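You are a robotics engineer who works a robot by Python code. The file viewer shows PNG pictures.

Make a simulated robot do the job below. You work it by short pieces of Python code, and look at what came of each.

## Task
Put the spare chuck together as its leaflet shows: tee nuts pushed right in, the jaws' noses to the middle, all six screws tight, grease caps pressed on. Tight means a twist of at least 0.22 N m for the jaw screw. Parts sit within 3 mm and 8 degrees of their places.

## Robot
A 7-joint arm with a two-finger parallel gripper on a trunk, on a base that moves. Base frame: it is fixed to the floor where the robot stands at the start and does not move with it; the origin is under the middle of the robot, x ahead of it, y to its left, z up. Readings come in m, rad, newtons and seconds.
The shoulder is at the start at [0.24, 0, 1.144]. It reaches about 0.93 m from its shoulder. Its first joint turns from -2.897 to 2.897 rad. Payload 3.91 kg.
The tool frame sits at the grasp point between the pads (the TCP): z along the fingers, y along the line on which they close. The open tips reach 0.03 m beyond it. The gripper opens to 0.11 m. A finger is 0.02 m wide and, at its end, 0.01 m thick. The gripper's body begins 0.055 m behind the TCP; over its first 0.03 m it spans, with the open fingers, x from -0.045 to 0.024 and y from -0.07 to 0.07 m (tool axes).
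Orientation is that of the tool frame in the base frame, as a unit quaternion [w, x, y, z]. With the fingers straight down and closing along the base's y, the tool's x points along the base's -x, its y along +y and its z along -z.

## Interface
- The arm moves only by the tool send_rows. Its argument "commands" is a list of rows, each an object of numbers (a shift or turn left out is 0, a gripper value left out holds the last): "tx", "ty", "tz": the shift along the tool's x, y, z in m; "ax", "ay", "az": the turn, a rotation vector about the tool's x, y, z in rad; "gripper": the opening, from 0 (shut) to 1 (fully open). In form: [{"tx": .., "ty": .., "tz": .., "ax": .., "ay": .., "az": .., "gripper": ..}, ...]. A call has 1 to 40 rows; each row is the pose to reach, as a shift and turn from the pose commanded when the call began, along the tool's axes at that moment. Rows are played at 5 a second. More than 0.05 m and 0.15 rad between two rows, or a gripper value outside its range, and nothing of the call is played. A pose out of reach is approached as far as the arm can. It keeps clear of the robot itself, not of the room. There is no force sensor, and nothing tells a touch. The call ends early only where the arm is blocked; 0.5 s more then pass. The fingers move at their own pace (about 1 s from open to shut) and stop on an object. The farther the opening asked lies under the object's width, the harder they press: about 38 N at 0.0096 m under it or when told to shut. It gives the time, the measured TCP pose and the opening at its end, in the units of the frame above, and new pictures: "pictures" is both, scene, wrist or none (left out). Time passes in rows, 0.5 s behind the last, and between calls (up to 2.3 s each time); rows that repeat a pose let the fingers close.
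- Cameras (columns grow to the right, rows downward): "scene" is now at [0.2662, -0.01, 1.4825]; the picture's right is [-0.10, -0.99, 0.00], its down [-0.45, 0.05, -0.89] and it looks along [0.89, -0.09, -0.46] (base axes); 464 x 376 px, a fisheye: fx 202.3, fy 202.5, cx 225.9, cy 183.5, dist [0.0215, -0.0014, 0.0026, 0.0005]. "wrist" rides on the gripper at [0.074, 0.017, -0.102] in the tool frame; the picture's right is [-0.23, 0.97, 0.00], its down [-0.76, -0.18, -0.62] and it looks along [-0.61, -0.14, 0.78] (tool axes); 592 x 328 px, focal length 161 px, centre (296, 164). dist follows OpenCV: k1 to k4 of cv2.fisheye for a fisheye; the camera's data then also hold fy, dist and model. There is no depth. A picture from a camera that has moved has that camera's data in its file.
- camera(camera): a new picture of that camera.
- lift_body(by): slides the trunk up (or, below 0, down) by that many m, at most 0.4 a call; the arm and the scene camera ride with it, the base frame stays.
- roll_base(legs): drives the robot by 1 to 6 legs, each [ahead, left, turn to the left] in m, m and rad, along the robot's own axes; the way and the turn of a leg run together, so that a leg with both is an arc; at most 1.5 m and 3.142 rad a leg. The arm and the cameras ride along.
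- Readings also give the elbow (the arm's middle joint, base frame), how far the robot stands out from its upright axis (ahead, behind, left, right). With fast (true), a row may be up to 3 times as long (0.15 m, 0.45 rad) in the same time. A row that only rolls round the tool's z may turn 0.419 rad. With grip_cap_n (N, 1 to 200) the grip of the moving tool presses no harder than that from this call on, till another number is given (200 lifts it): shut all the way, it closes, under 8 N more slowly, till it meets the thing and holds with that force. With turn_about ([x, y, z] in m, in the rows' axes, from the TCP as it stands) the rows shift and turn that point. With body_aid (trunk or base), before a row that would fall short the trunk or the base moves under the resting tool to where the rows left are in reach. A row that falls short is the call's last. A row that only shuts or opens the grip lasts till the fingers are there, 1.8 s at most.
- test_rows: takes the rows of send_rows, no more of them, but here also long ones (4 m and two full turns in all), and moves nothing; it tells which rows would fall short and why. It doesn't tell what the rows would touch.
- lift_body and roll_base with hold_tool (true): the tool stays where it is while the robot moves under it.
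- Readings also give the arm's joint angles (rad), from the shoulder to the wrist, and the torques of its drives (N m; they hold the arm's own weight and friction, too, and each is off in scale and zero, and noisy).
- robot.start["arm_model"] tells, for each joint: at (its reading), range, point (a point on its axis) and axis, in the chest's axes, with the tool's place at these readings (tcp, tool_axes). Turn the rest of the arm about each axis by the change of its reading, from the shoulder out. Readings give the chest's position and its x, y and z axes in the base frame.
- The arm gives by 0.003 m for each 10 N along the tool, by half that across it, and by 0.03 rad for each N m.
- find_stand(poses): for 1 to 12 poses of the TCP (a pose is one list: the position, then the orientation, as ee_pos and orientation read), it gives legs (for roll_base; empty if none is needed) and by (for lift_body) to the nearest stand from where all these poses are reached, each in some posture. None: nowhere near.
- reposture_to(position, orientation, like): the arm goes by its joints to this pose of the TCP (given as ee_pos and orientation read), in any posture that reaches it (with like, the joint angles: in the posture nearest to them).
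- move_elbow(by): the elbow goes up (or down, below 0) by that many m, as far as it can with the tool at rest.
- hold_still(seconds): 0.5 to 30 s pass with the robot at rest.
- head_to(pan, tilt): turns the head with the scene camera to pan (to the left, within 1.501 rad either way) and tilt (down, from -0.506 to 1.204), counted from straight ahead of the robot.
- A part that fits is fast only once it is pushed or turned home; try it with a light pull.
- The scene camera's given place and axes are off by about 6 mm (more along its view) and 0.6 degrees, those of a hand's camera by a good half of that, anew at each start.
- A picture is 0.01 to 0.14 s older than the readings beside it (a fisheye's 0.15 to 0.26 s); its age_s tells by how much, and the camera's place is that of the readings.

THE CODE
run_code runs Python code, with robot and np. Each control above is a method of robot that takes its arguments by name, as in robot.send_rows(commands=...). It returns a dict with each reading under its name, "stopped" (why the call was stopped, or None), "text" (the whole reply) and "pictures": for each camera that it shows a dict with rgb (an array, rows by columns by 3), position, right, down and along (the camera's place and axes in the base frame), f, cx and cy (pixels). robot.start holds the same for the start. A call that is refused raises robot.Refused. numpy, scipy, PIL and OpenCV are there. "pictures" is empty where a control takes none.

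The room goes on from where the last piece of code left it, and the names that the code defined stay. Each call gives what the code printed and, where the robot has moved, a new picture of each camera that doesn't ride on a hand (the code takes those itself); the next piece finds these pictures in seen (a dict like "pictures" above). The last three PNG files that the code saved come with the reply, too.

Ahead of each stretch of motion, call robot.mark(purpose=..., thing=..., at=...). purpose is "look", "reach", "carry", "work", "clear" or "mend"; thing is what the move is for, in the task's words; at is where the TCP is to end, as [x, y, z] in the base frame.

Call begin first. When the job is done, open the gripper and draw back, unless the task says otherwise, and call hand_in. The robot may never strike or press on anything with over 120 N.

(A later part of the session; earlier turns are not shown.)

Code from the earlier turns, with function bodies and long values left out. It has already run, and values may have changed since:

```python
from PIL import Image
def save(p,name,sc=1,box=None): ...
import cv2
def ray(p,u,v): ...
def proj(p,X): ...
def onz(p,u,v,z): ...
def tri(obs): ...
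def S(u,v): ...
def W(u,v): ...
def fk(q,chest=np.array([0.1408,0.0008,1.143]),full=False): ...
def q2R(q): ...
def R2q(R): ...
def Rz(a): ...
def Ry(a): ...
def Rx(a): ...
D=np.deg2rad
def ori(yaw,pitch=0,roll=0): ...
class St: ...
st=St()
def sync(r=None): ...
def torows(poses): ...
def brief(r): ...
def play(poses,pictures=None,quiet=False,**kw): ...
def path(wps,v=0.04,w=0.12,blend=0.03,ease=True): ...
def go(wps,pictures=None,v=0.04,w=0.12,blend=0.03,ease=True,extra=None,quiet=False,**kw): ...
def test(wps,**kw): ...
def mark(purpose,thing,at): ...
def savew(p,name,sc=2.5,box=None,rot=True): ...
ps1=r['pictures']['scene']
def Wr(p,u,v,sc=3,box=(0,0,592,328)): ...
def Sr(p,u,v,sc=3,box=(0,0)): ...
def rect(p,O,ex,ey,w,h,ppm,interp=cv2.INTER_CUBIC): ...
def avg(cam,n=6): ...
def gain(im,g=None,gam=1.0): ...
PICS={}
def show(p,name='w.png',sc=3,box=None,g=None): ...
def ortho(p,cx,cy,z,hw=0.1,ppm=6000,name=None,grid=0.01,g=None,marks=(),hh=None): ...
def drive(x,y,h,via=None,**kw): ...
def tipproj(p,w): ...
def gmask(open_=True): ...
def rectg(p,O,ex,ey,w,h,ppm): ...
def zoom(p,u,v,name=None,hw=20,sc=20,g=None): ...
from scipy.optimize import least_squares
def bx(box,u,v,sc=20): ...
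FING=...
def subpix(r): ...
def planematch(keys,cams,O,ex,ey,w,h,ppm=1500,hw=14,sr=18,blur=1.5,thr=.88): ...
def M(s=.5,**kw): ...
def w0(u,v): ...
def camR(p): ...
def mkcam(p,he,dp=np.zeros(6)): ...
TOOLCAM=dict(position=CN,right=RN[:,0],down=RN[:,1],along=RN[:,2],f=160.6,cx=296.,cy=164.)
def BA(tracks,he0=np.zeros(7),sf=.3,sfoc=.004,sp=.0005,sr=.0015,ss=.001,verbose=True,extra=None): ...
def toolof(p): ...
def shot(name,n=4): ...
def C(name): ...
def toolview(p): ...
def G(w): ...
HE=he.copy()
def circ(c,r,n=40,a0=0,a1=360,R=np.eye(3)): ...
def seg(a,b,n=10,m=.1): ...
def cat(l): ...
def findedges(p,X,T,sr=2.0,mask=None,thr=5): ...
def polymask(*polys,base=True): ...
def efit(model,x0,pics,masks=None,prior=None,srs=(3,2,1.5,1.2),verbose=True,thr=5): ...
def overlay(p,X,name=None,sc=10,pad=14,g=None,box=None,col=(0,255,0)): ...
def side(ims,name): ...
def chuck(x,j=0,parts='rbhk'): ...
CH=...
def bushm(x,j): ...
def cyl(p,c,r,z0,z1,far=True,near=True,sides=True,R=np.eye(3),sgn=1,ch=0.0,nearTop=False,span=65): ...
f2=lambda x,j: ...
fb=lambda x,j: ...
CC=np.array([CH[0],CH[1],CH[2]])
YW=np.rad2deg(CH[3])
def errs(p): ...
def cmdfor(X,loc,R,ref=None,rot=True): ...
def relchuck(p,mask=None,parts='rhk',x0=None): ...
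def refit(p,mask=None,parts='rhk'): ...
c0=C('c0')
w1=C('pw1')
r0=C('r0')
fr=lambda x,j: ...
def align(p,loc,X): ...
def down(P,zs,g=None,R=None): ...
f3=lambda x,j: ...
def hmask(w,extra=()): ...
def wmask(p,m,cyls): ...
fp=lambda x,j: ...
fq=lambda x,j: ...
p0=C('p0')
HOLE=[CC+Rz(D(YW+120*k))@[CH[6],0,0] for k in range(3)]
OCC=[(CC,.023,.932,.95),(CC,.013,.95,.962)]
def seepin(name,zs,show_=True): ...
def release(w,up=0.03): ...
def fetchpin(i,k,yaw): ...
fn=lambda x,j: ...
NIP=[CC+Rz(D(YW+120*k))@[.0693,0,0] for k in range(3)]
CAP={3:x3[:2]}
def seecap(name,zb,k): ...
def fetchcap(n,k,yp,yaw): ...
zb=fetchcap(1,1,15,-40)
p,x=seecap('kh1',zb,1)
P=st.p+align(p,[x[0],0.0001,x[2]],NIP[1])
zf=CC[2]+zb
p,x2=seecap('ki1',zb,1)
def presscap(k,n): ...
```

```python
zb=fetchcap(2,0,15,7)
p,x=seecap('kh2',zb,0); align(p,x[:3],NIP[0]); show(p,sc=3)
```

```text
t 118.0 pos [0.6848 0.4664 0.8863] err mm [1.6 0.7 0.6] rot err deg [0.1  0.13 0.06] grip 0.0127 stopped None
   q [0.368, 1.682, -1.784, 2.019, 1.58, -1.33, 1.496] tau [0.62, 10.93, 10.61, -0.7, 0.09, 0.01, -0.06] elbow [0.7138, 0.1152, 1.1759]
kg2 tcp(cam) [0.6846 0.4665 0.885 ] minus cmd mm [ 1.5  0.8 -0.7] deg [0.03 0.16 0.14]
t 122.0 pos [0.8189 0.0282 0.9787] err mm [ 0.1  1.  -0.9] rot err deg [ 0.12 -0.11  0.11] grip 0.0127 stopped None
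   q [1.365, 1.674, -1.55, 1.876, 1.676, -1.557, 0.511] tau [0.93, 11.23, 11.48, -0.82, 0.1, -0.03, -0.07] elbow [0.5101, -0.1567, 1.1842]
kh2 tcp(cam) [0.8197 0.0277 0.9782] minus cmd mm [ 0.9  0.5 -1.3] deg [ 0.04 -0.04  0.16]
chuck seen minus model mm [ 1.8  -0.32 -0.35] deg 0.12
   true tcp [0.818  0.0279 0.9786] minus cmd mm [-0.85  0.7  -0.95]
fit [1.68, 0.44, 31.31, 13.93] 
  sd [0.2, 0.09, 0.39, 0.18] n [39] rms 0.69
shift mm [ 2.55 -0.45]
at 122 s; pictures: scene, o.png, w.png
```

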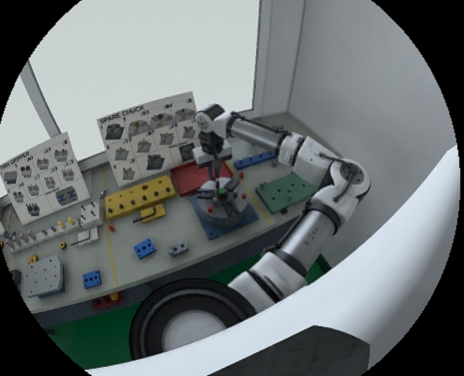

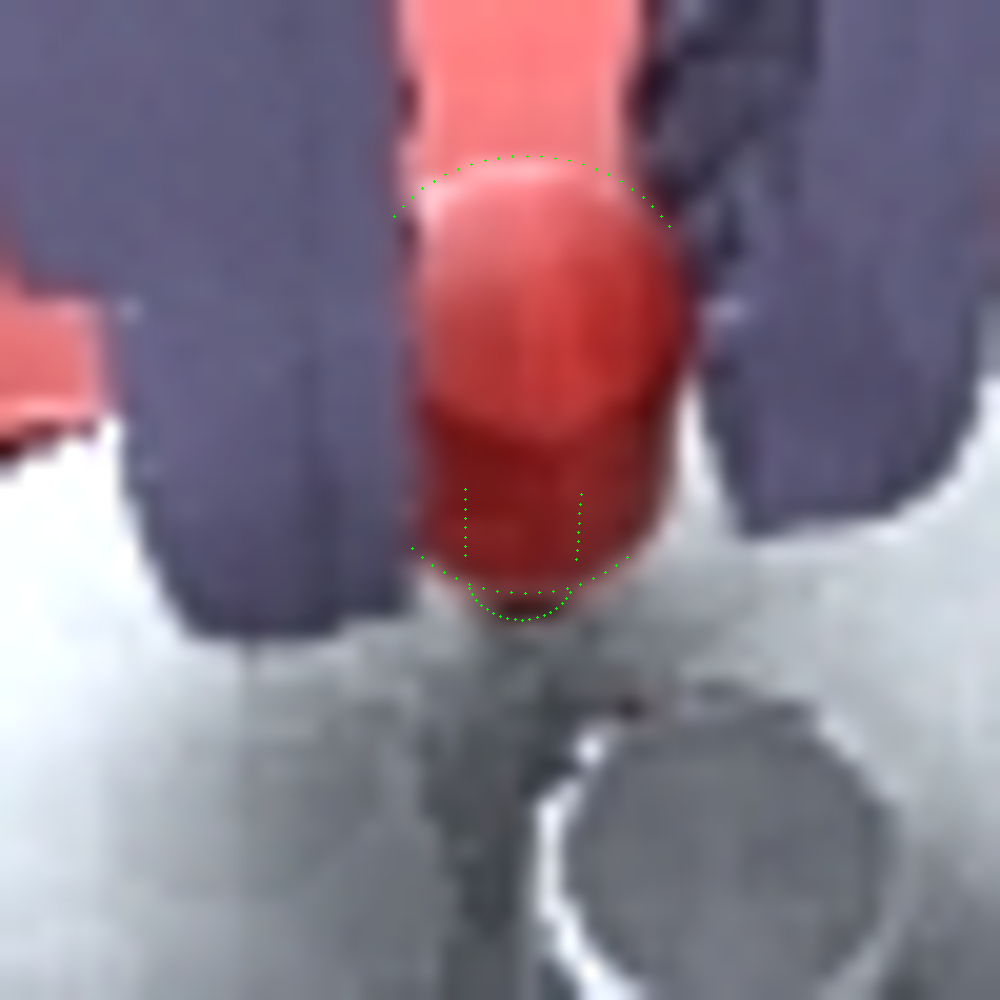

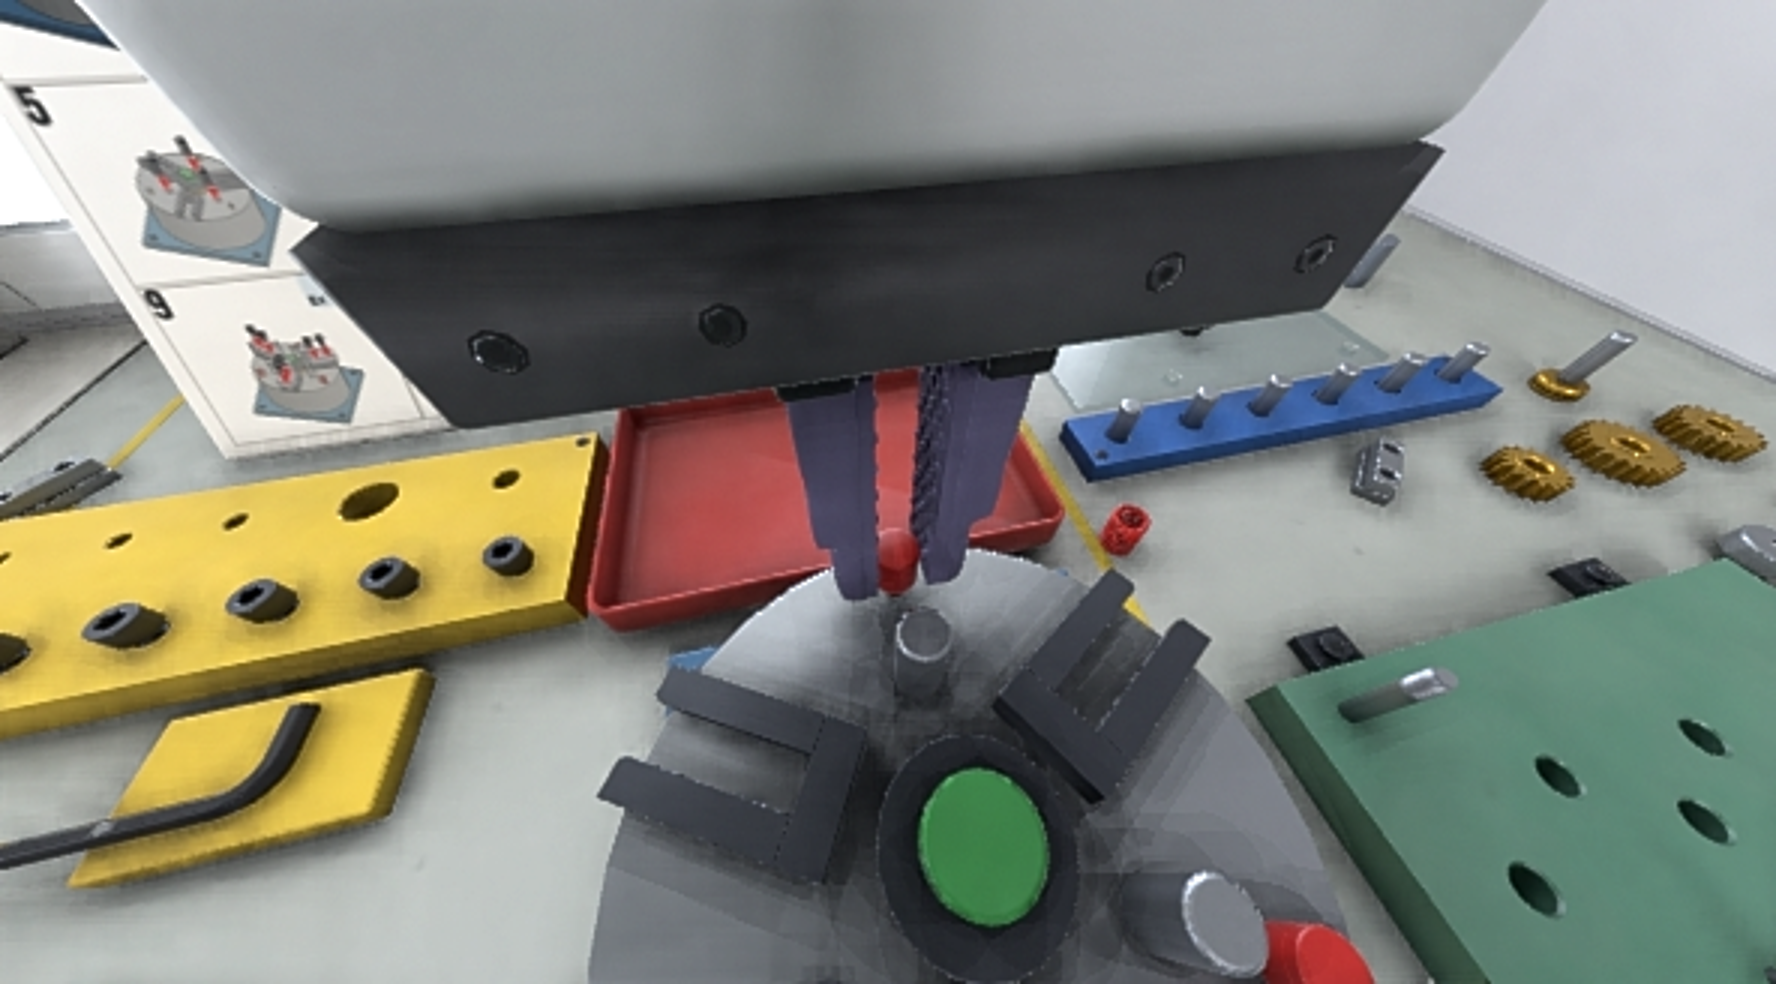

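```python
P=st.p+align(p,[x[0],0.0001,x[2]],NIP[0]); zf=CC[2]+zb+0.0007
r=play(down(P,list(np.linspace(0.978,zf,5)),0.))
shot('ki2'); p,x2=seecap('ki2',zb,0); print('rim above face mm',(p['tcp'][2]-zb-CC[2])*1e3); align(p,x2[:3],NIP[0]);
```

```text
shift mm [ 2.51 -0.11]
t 123.3 pos [0.8225 0.0278 0.964 ] err mm [1.2 0.7 0.2] rot err deg [ 0.24 -0.1   0.11] grip 0.0127 stopped None
   q [1.358, 1.651, -1.573, 1.869, 1.648, -1.545, 0.51] tau [0.75, 11.02, 11.1, -0.46, 0.04, 0.14, -0.09] elbow [0.5087, -0.155, 1.1762]
ki2 tcp(cam) [0.8226 0.0284 0.965 ] minus cmd mm [1.3 1.3 1.2] deg [ 0.07 -0.07  0.12]
chuck seen minus model mm [0.42 0.03 2.48] deg -0.42
   true tcp [0.8221 0.0289 0.9625] minus cmd mm [ 0.79  1.82 -1.24]
fit [1.31, 0.36, 31.31, 13.38] 
  sd [0.2, 0.09, 0.39, 0.18] n [38] rms 0.61
rim above face mm -0.541913387990034
shift mm [-2.   -1.43]
at 123 s; pictures: scene, o.png
```

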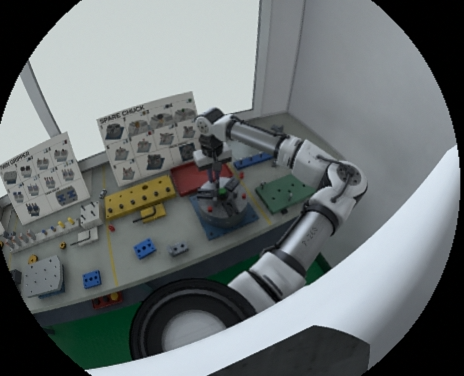

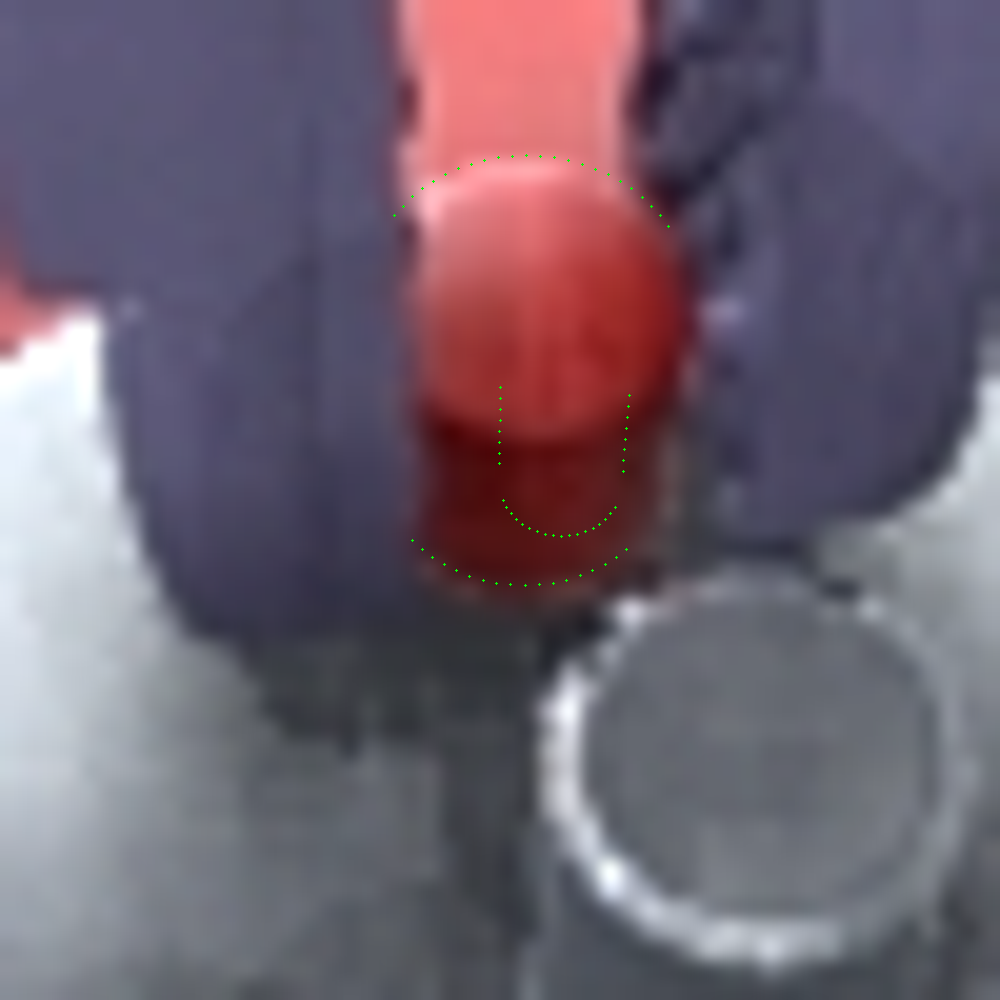

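```python
st_shift=np.array([-0.001,0,0])
presscap(0,2)
show(PICS['kc2'],sc=3)
```

```text
t 126.4 pos [0.8221 0.0272 0.9713] err mm [0.8 0.1 7.8] rot err deg [-0.09 -0.46  0.11] grip 0.0 stopped None
   q [1.358, 1.66, -1.566, 1.868, 1.655, -1.545, 0.51] tau [-0.06, 7.08, 2.48, -0.16, 0.1, 0.23, -0.07] elbow [0.5095, -0.1568, 1.183]
kp2 tcp(cam) [0.822  0.0284 0.9722] minus cmd mm [0.7 1.3 8.7] deg [-0.04 -0.3  -0.01]
chuck seen minus model mm [1.47 0.87 0.52] deg -0.02
   true tcp [0.8205 0.0276 0.9717] minus cmd mm [-0.81  0.5   8.19]
pressed tcp z 0.9716855230765259
kc2 tcp(cam) [0.8223 0.0271 0.9973] minus cmd mm [1.  0.  0.3] deg [0.14 0.1  0.11]
chuck seen minus model mm [ 1.32 -1.21  0.39] deg -0.05
   true tcp [0.821  0.0284 0.997 ] minus cmd mm [-0.35  1.32 -0.04]
at 127 s; pictures: scene, t.png, w.png
```

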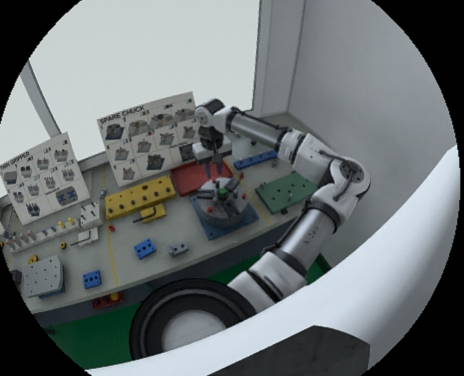

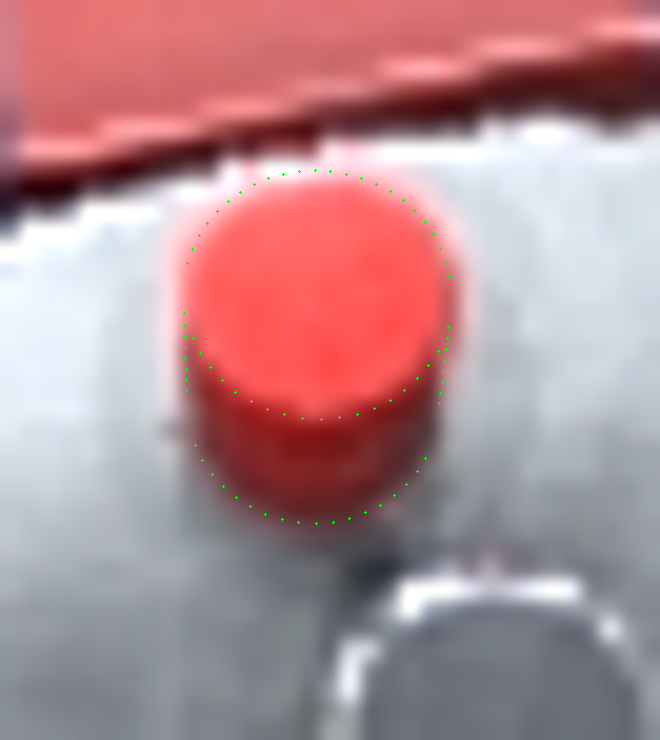

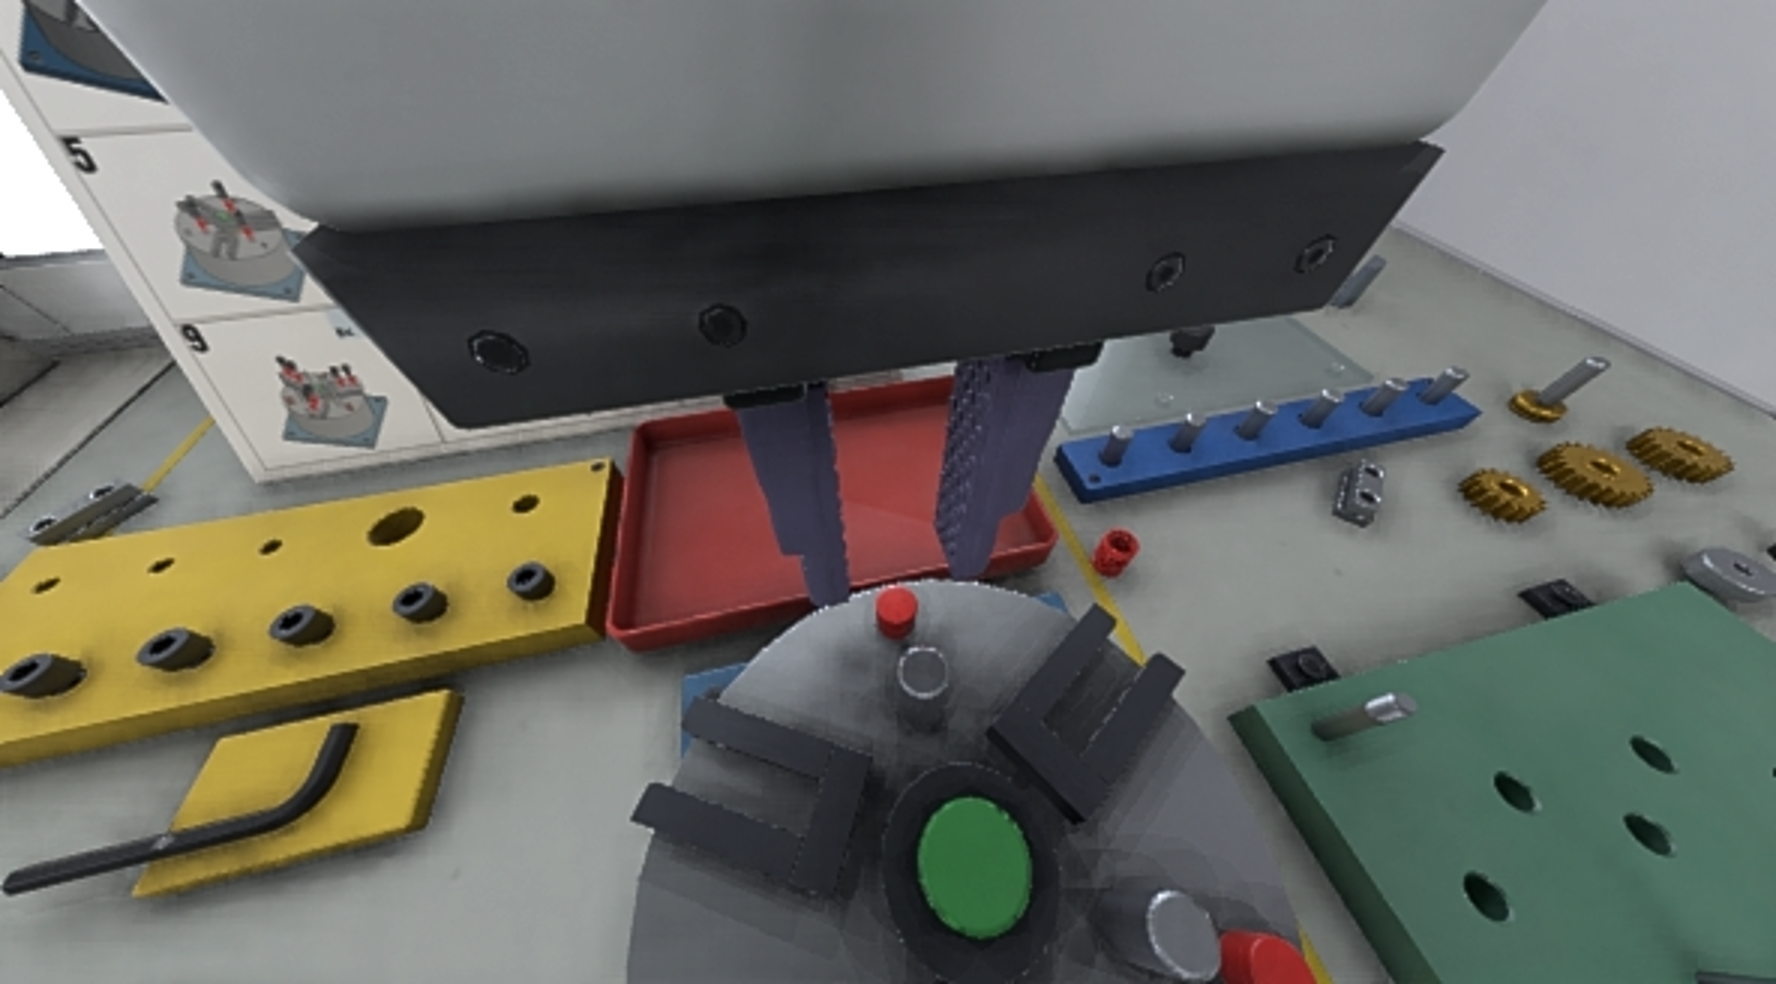

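```python
b1=C('b1');b2=C('b2');b0=C('b0')
def frame(x,y,yaw,z=0): 
    R=Rz(yaw); return lambda a,b,c:np.array([x,y,z])+R@[a,b,c]
def vis(p,F,pt,n):
    return (np.array(p['position'])-F(*pt))@(F(*n)-F(0,0,0))>0
# nut: x,y,yaw,z0,L/2,neck hw,H,flange hw,flange h,hole half pitch,hole r
def nut(p,x,parts='tfh',R=None):
    X,Y,yw,z0,L,nw,H,fw,fh,hp,hr=x; F=frame(X,Y,yw,z0) if R is None else (lambda a,b,c:np.array([X,Y,z0])+R@Rz(yw)@[a,b,c]); E=[]
    for s in(1,-1):
        if 'h' in parts: E.append(circ(F(s*hp,0,H),hr,16,R=np.eye(3) if R is None else R))
        if 't' in parts: E+=[seg(F(-L,s*nw,H),F(L,s*nw,H),14),seg(F(s*L,-nw,H),F(s*L,nw,H),5,.2)]
        if 'f' in parts and vis(p,F,(0,s*fw,0),(0,s,0)):
            E+=[seg(F(-L,s*fw,0),F(L,s*fw,0),12),seg(F(-L,s*fw,fh),F(L,s*fw,fh),12),seg(F(-L,s*nw,fh),F(L,s*nw,fh),12)]
        if 'f' in parts and vis(p,F,(s*L,0,0),(s,0,0)): E+=[seg(F(s*L,-fw,0),F(s*L,fw,0),6)]
    return cat(E)
pp=[b1,b2]
NB=efit(lambda x,j:nut(pp[j],x),[1.1602,-.1872,D(11),.8535,.0225,.0058,.0158,.0095,.006,.0125,.0043],pp)
side([overlay(pp[j],nut(pp[j],NB)[0],sc=16,pad=6,g=2) for j in (0,1)],'t.png')
k0r=C('k0')
F=frame(CC[0],CC[1],D(YW-60),CC[2]); 
im=rect(k0r,F(.0835,-.02,.018),F(0,1,0)-F(0,0,0),(0,0,-1),.04,.024,30000)
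im=gain(im,2.5).copy()
for a in range(0,41,5): cv2.line(im,(a*30,0),(a*30,15),(255,0,0),1); cv2.putText(im,str(a-20),(a*30,30),0,.5,(255,0,0))
for b in range(0,25,2): cv2.line(im,(0,b*30),(15,b*30),(255,0,0),1); cv2.putText(im,str(18-b),(18,b*30+4),0,.5,(255,0,0))
Image.fromarray(im).save('o.png')
```

```text
fit [1160.33, -186.61, 201.02, 854.9, 21.49, 5.85, 14.4, 8.96, 6.51, 12.35, 4.67] 
  sd [0.08, 0.14, 1.61, 0.29, 0.07, 0.03, 0.18, 0.07, 0.15, 0.05, 0.03] n [112, 109] rms 0.85
at 127 s; pictures: t.png, o.png
```

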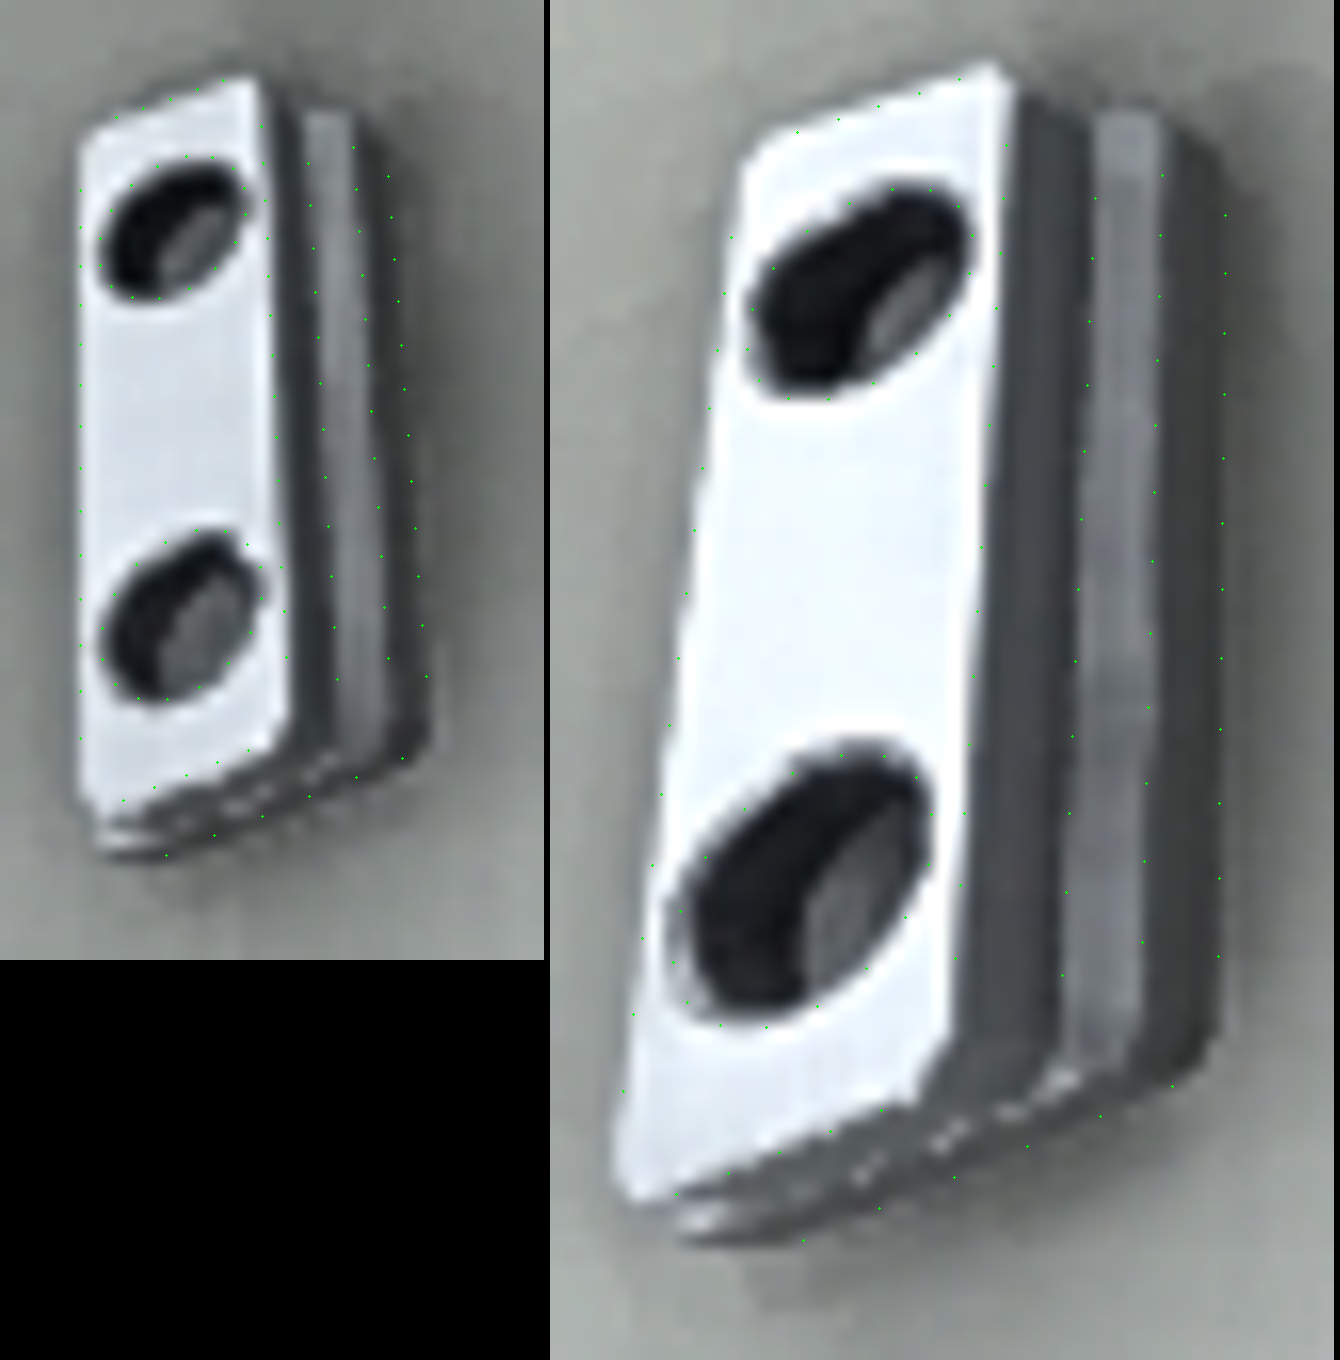

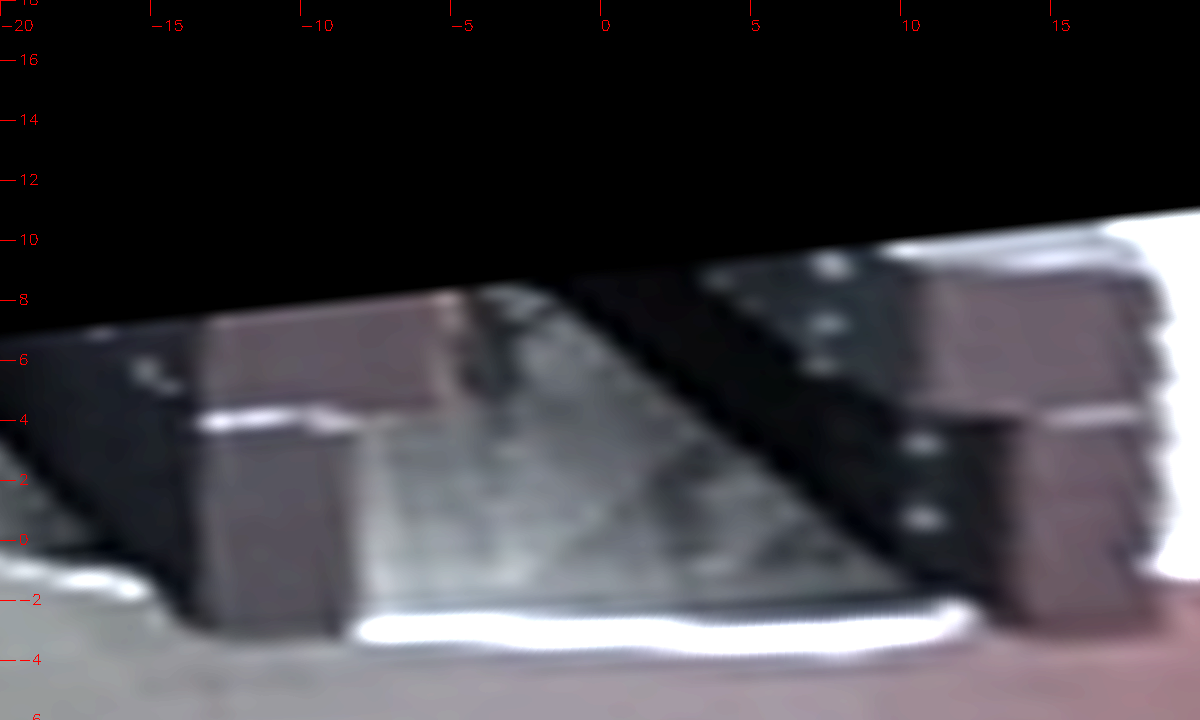

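```python
ND=np.array([.0215,.00585,.0150,.009,.0065,.01235,.00467])
kc2=C('kc2');kh2=C('kh2');p1=C('p1');pg2=C('pg2')
h1=onz(*Wr(p0,598,538),.869);h2=onz(*Wr(p0,557,581),.869);print(h1,h2)
pp=[p0,pg2]
x0=[*(h1+h2)[:2]/2,np.arctan2(*(h1-h2)[1::-1]),.854]
NL=efit(lambda x,j:nut(pp[j],np.r_[x,ND]),x0,pp,[hmask(.0325),hmask(.0126)])
ims=[overlay(pp[j],nut(pp[j],np.r_[NL,ND])[0],sc=12,pad=8,g=2) for j in (0,1)]
h1=onz(*Wr(b0,1204,896),.869);h2=onz(*Wr(b0,1187,962),.869)
pp=[b0,kh2]
NM=efit(lambda x,j:nut(pp[j],np.r_[x,ND]),[*(h1+h2)[:2]/2,np.arctan2(*(h1-h2)[1::-1]),.854],pp)
ims+=[overlay(pp[j],nut(pp[j],np.r_[NM,ND])[0],sc=12,pad=8,g=2) for j in (0,1)]
side(ims,'t.png'); print(np.rad2deg(NL[2]),np.rad2deg(NM[2]))
print('left leaflet BR',onz(*Wr(p0,447,583),.854),tri([Wr(p0,447,583),Wr(c0,36,555)]))
print('left leaflet TR',tri([Wr(w1,402,526),Sr(ps1,284,528)]))
print('white block',tri([Wr(p0,488,688),Wr(r0,520,425)]),onz(*Wr(p0,551,716),.854))
show(pg2,sc=3)
```

```text
[0.9763 0.4796 0.869 ] [0.9552 0.4915 0.869 ]
fit [965.64, 484.78, -477.28, 855.07] 
  sd [0.22, 0.18, 5.21, 0.32] n [106, 29] rms 1.15
fit [905.86, -275.28, -749.03, 851.24] 
  sd [0.07, 0.13, 3.5, 0.17] n [82, 97] rms 1.28
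-27.346168680620874 -42.91641188538939
left leaflet BR [0.9683 0.5527 0.854 ] (array([0.9674, 0.5508, 0.8559]), [0.0002894406873375154, 0.00028944068733756465])
left leaflet TR (array([1.1204, 0.5661, 1.1172]), [0.00713866610131287, 0.007138666101312835])
white block (array([0.8862, 0.4655, 0.9113]), [0.009090023971277072, 0.009090023971276914]) [0.9029 0.4854 0.854 ]
at 127 s; pictures: t.png, w.png
```

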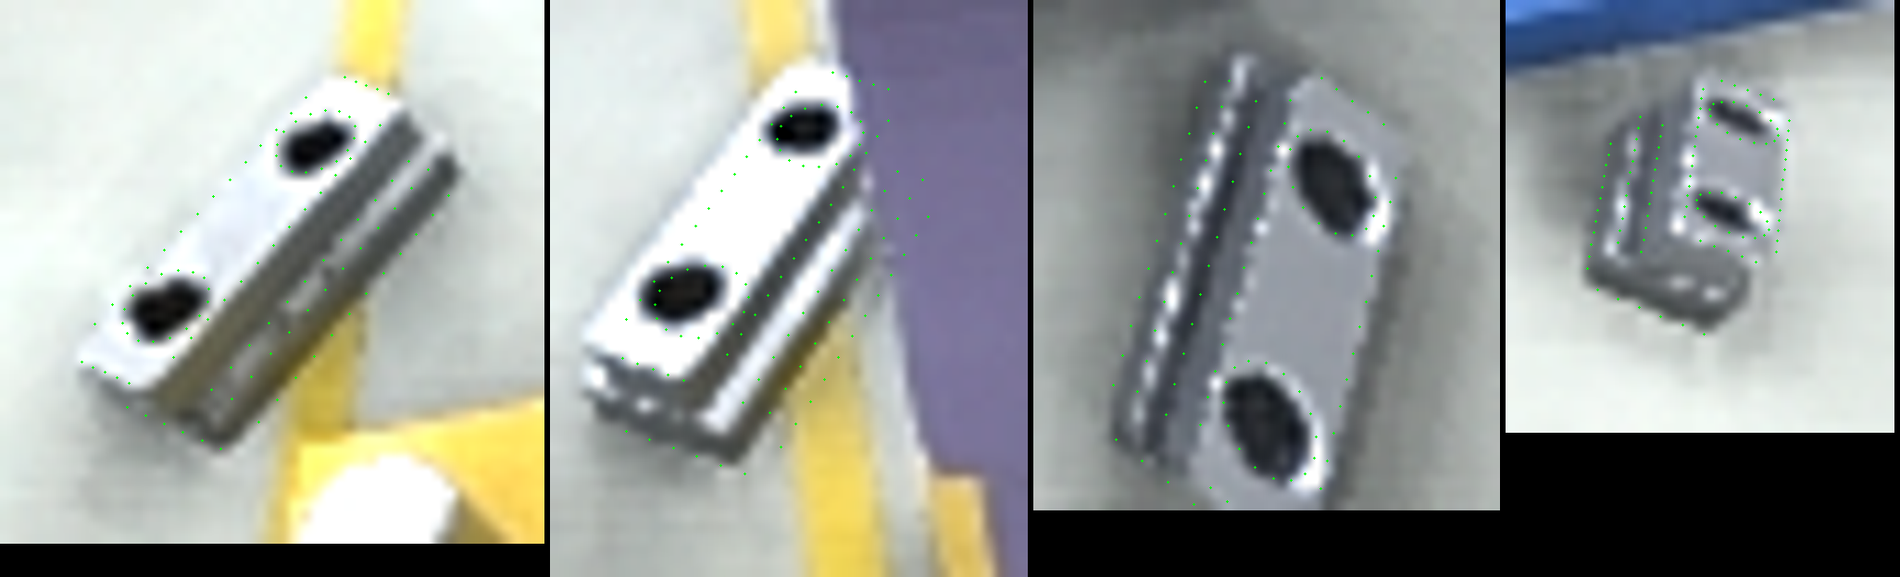

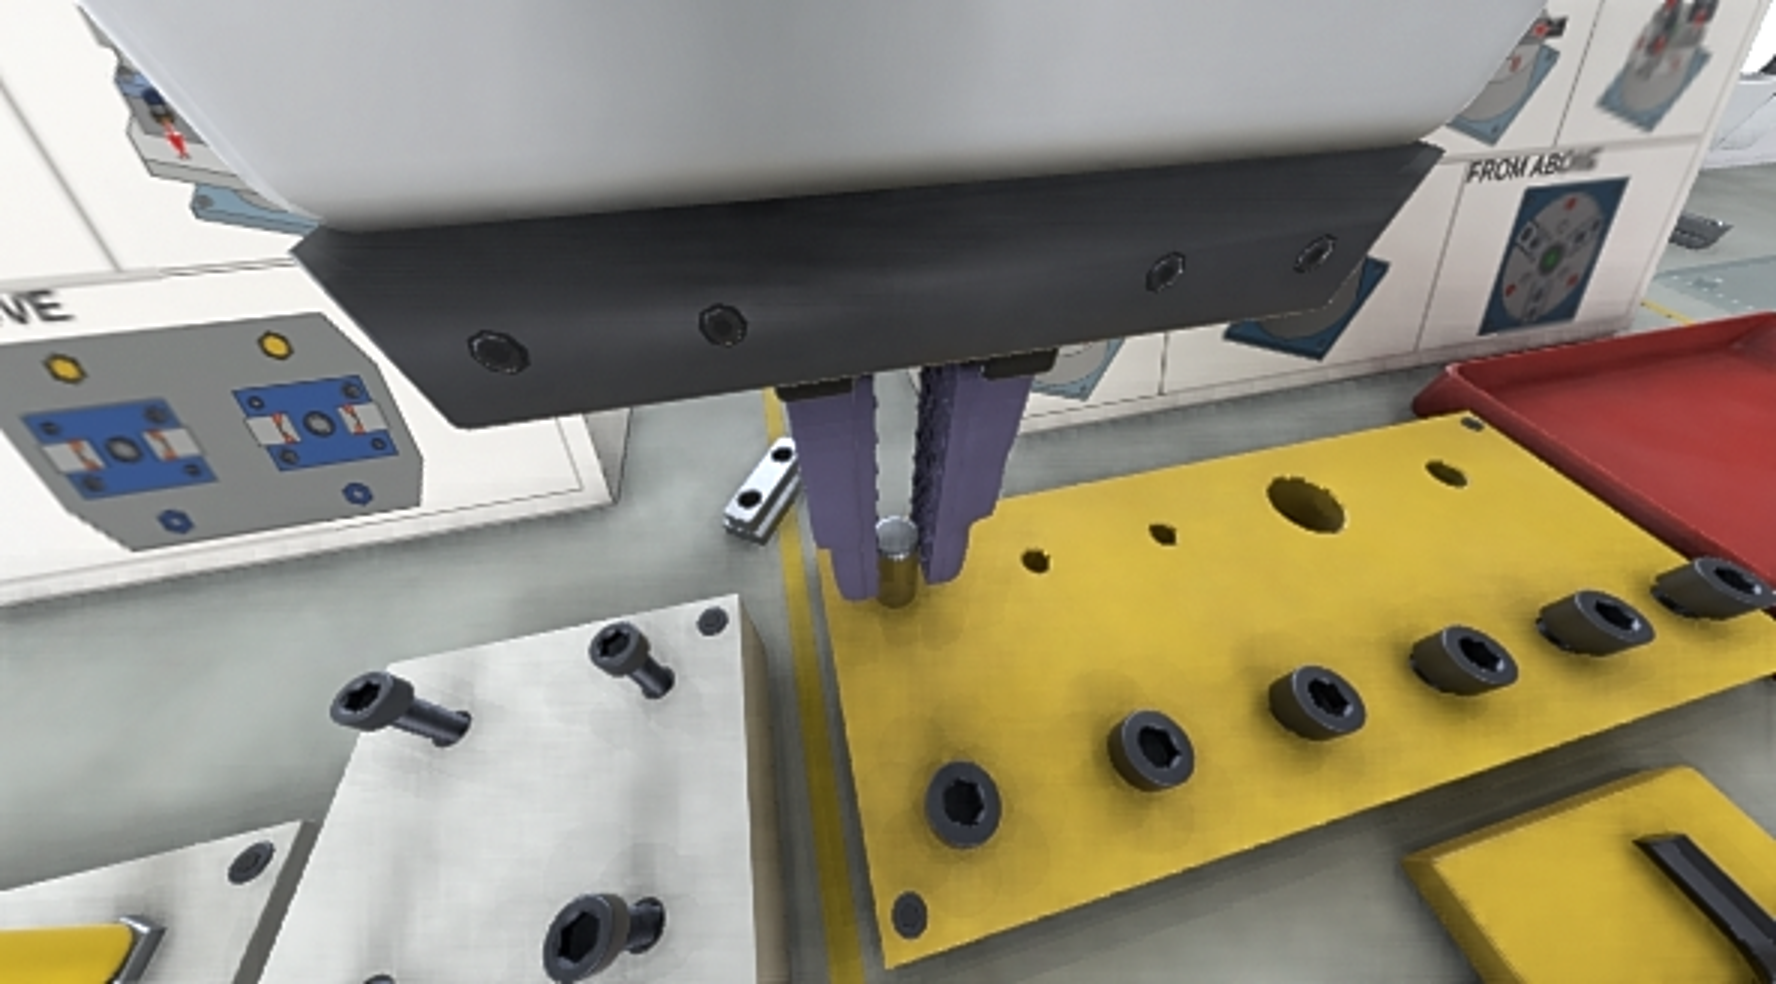

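```python
yw=-28; R=ori(yw,0); u=np.array([np.cos(D(yw)),np.sin(D(yw)),0])
Pg=np.array([0.9657,0.4855,0.8898])-0.015*u
tgt=[(st.p+[0,0.02,0.03],ori(5,0),G(.03),0.03),(Pg+[-0.025,-0.03,0.115],R,G(.03)),(Pg+[0,0,0.04],R,G(.03),0.03)]
test(tgt+[(Pg,R,G(.03))])
mark('reach','tee nut',Pg)
r=go(tgt,blend=0.04)
p=shot('n0'); 
x=efit(lambda x,j:nut(p,np.r_[x,ND]),[.9657,.4855,D(yw),.8545],[p],[hmask(.03)],prior=[.01,.01,.1,.0005]); print(np.rad2deg(x[2]))
overlay(p,nut(p,np.r_[x,ND])[0],'t.png',sc=12,pad=25,g=2);
```

```text
every row is in reach
t 131.0 pos [0.953  0.4946 0.9303] err mm [0.5 2.1 0.5] rot err deg [ 0.11 -0.03 -0.02] grip 0.0304 stopped None
   q [0.08, 1.6, -1.676, 0.918, 1.66, -1.503, 1.443] tau [1.11, 15.85, 8.51, -0.75, -0.01, 0.15, -0.02] elbow [0.718, 0.2194, 1.1549]
n0 tcp(cam) [0.954  0.4946 0.9295] minus cmd mm [ 1.6  2.1 -0.3] deg [0.17 0.07 0.02]
fit [965.33, 485.3, -461.77, 854.14] 
  sd [0.16, 0.14, 5.62, 0.39] n [69] rms 1.23
-26.457281161429936
at 131 s; pictures: scene, t.png
```

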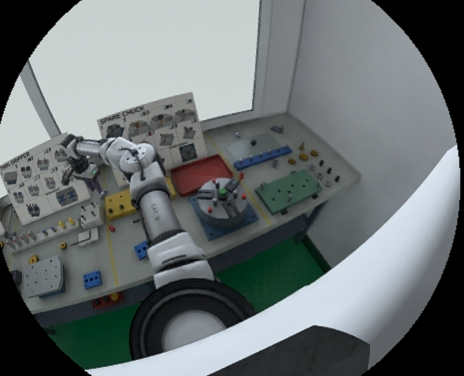

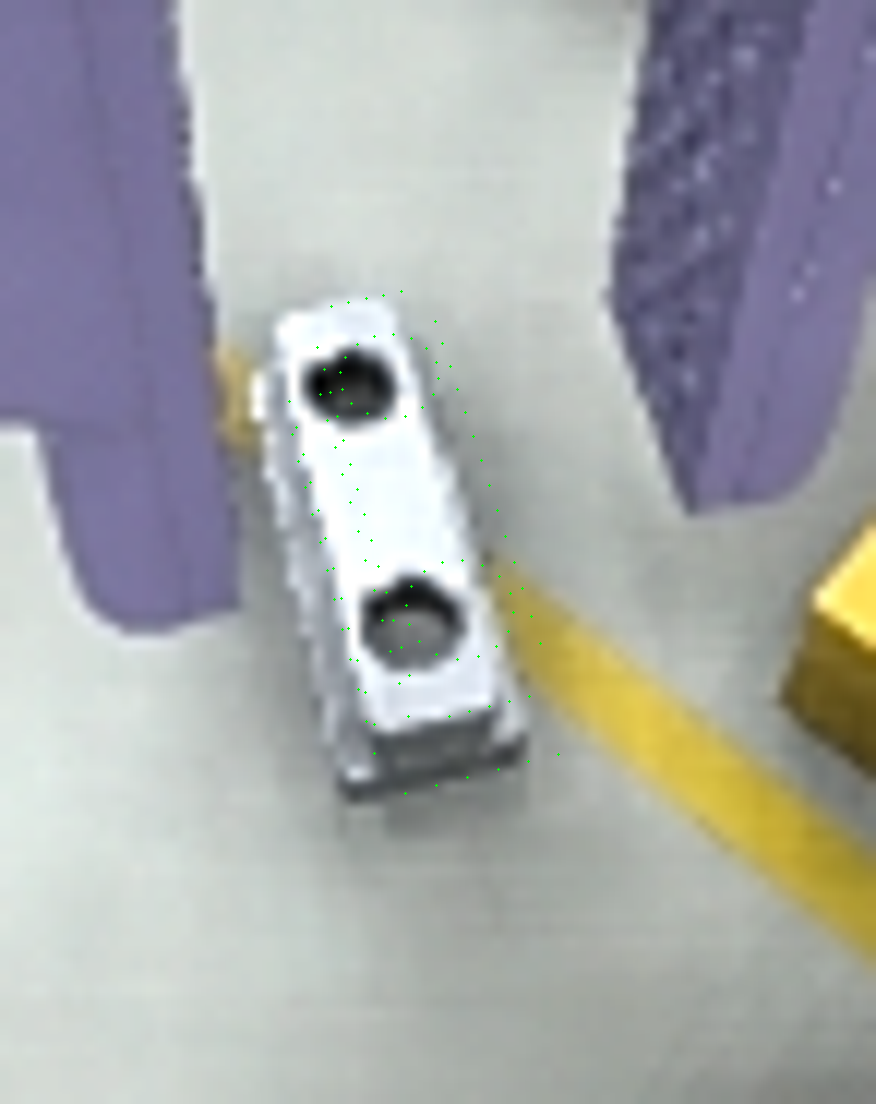

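```python
GWs={k:PICS[k].get('gw',.1097) for k in PICS}
def occ_for(k):
    order=list(PICS); i=order.index(k); o=[]
    if i>=order.index('c4'): o.append((CC,.018,.932,.943))
    if i>=order.index('c6'): o.append((CC,.023,.932,.95))
    if i>=order.index('c9'): o.append((CC,.013,.95,.962))
    for n,j in(('p3',0),('pi1',1),('pi2',2)):
        if i>=order.index(n): o.append((HOLE[j],.008,.932,.963))
    for j in range(3): o.append((NIP[j],.008,.932,.946))
    return o
held={'c1':[(.018,.01,.048)],'c2':[(.018,.01,.048)],'c3':[(.018,.01,.048)],'c5':[(.022,.022,.04)],'c6':[(.022,.022,.04)],'c8':[(.013,.018,.045)],'c9':[(.013,.018,.045)]}
for k in ('p2','p3','ph1','pi1','ph2','pi2'): held[k]=[(.008,.012,.06)]
for k in ('k2','k3','kh1','ki1','kh2'): held[k]=[(.008,.016,.034)]
CK=['c0','c1','c2','c4','c5','c7','c8','c10','p2','p3','ph1','pi1','ph2','pi2','k2','k4','k7','kh1','kc1','kh2','kc2']
MS={};DP0={}
import io,contextlib
for k in CK:
    q=C(k); MS[k]=wmask(q,hmask(GWs[k],held.get(k,())),occ_for(k))
    with contextlib.redirect_stdout(io.StringIO()): x=relchuck(q,MS[k],'rk')
    DP0[k]=np.r_[CH[:3]-x[:3],0,0,0]
def joint(he0,ch0,dp0,iters=(1.5,1.2)):
    nk=len(CK); x=np.r_[he0[:10],ch0,np.concatenate([dp0[k] for k in CK])]
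    F3=np.array([f[0] for f in FING]); F2=np.array([f[1] for f in FING])
    for sr in iters:
        E={}
        for j,k in enumerate(CK):
            E[k]=findedges(mkcam(PICS[k],x[:10],x[24+6*j:30+6*j]),*chuck(x[10:24],0,'rhk'),sr,MS[k])
        def res(x):
            he=x[:10]; X=chuck(x[10:24],0,'rhk')[0]; out=[]
            for j,k in enumerate(CK):
                e,n,ok=E[k]; r=((proj(mkcam(PICS[k],he,x[24+6*j:30+6*j]),X[ok])-e[ok])*n[ok]).sum(1)/.25
                out.append(.6*np.sign(r)*np.sqrt(2*np.log1p(r*r/2)+1e-18))
            fp=F3+np.stack([np.sign(F3[:,0])*he[8],np.sign(F3[:,1])*he[9],np.full(len(F3),he[7])],1)
            out.append(((proj(mkcam(TOOLCAM,he),fp)-F2)/.3).ravel())
            out.append(he/np.array([.004,.004,.008,.008,.008,.008,.004,.004,.0005,.0005]))
            out.append((x[24:].reshape(-1,6)/np.array([.0005]*3+[.0012]*3)).ravel()); out.append((x[10:24]-ch0)/.003)
            return np.concatenate(out)
        s=least_squares(res,x,x_scale=1e-3,max_nfev=12); x=s.x
    sd=np.sqrt(np.diag(np.linalg.inv(s.jac.T@s.jac)))
    print('he',np.round(x[:10]*1e3,2),'\nsd',np.round(sd[:10]*1e3,2),'\nch',np.round(x[10:24]*1e3,2),'\nsd',np.round(sd[10:24]*1e3,2))
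    for j,k in enumerate(CK): print(k,np.round(x[24+6*j:27+6*j]*1e3,2),np.round(np.rad2deg(x[27+6*j:30+6*j]),2))
    return x
import time;t0=time.time()
xj=joint(HE,CH,DP0); print(time.time()-t0,np.round(HE*1e3,2))
```

```text
he [ 2.63 -0.53  7.08 -5.18 -0.96 -1.8   4.66 -3.19  0.14  1.19] 
sd [0.18 1.11 1.45 0.77 1.07 1.19 1.46 1.79 0.11 0.19] 
ch [751.15  18.75 931.46 128.01  83.65  17.3   41.67   4.15 943.8   29.18
  83.92  15.79   6.42  40.06] 
sd [0.17 0.14 1.77 1.49 0.19 3.   0.11 0.03 1.77 0.07 0.19 0.04 0.02 0.1 ]
c0 [0.51 0.08 0.36] [-0.08 -0.02  0.04]
c1 [ 0.99 -0.3  -0.09] [-0.01 -0.02 -0.02]
c2 [ 0.1   0.21 -0.16] [0.06 0.   0.03]
c4 [ 0.75 -0.22 -0.89] [ 0.01 -0.04  0.04]
c5 [-0.06  0.01  0.71] [ 0.06  0.04 -0.13]
c7 [ 0.13  0.16 -0.06] [ 0.07  0.03 -0.04]
c8 [0.35 0.04 0.4 ] [ 0.07  0.01 -0.1 ]
c10 [-0.4  -1.32 -0.47] [-0.05  0.05  0.02]
p2 [-1.03  0.45  0.37] [-0.01  0.09  0.06]
p3 [ 0.01  0.04 -0.46] [-0.01  0.04  0.04]
ph1 [-0.29  0.79  0.81] [ 0.01  0.04 -0.02]
pi1 [-0.38 -0.28  0.16] [-0.03  0.05 -0.07]
ph2 [ 0.3   0.74 -0.63] [0.01 0.   0.01]
pi2 [-0.16  0.55 -0.19] [ 0.03  0.04 -0.01]
k2 [-0.17 -0.78  0.65] [-0.    0.   -0.02]
k4 [ 0.63 -0.01 -0.01] [ 0.   -0.04  0.02]
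k7 [-0.63 -0.25 -0.36] [-0.    0.05  0.02]
kh1 [-0.32 -0.95  0.05] [-0.07  0.05 -0.02]
kc1 [ 0.04 -0.26 -0.06] [-0.04  0.01  0.01]
kh2 [-0.44  0.24  0.22] [-0.01  0.04 -0.04]
kc2 [ 0.02  1.06 -0.34] [0.04 0.05 0.06]
42.93048667907715 [ 3.17 -0.81  8.27 -5.69 -3.6  -4.23 -0.47 -2.95  0.12  1.11]
at 131 s; pictures: none, as the robot has not moved
```

```python
HE_old=HE.copy(); HE=xj[:10].copy(); CH=xj[10:24].copy(); CC=CH[:3].copy(); YW=np.rad2deg(CH[3])
HOLE=[CC+Rz(D(YW+120*k))@[CH[6],0,0] for k in range(3)]; NIP=[CC+Rz(D(YW+120*k))@[.0696,0,0] for k in range(3)]
OCC=[(CC,.023,.932,.95),(CC,.013,.95,.962)]+[(h,.008,.932,.963) for h in HOLE]+[(h,.008,.932,.946) for h in NIP]
def darkblob(p,X,r,R=np.eye(3)):
    "centre of a dark round hole near X, searched in its plane"
    s=.012; ppm=8000; ex_,ey_=R[:,0],R[:,1]
    g=rect(p,np.array(X)-s*ex_-s*ey_,ex_,ey_,2*s,2*s,ppm).astype(np.float32).mean(2)
    n=int(r*1.3*ppm); yy,xx=np.mgrid[-n:n+1,-n:n+1]; d=np.hypot(xx,yy)/ppm
    K=np.where(d<r*.92,-1/(d<r*.92).sum(),0)+np.where((d>r*1.02)&(d<r*1.28),1/((d>r*1.02)&(d<r*1.28)).sum(),0)
    c=cv2.filter2D(np.log(g+15),-1,K.astype(np.float32)); m=int(.005*ppm); c[:m]=c[-m:]=-9; c[:,:m]=c[:,-m:]=-9
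    _,_,_,(u,v)=cv2.minMaxLoc(c); return np.array(X)+((u+.5)/ppm-s)*ex_+((v+.5)/ppm-s)*ey_
def fitnut(p,x0,mask=None,zs=.0004):
    F=frame(*x0); a,b=[darkblob(p,F(s*ND[5],0,ND[2]),ND[6]) for s in(1,-1)]
    x0=[*(a+b)[:2]/2,np.arctan2(*(a-b)[1::-1]),x0[3]]
    x=efit(lambda x,j:nut(p,np.r_[x,ND]),x0,[p],[mask],prior=[.01,.01,.1,zs],srs=(1.5,1.2,1.2)); print('  yaw',np.rad2deg(x[2])); return x
p=C('n0'); x=fitnut(p,[.9657,.4865,D(-28),.8537],hmask(.03))
q=C('p0'); x_=fitnut(q,[.9657,.4865,D(-28),.8537],hmask(.0325))
q=C('pg2'); x_=fitnut(q,[.9657,.4865,D(-28),.8537])
overlay(p,nut(p,np.r_[x,ND])[0],'t.png',sc=12,pad=25,g=2);
```

```text
fit [967.22, 488.57, -478.1, 853.75] 
  sd [0.13, 0.11, 4.1, 0.32] n [98] rms 1.07
  yaw -27.393256286437857
fit [966.9, 486.41, -484.63, 853.41] 
  sd [0.23, 0.24, 5.59, 0.36] n [107] rms 1.04
  yaw -27.76717239366263
fit [968.64, 487.46, -480.82, 853.55] 
  sd [0.26, 0.09, 4.87, 0.32] n [105] rms 0.9
  yaw -27.54917091539879
at 131 s; pictures: t.png
```

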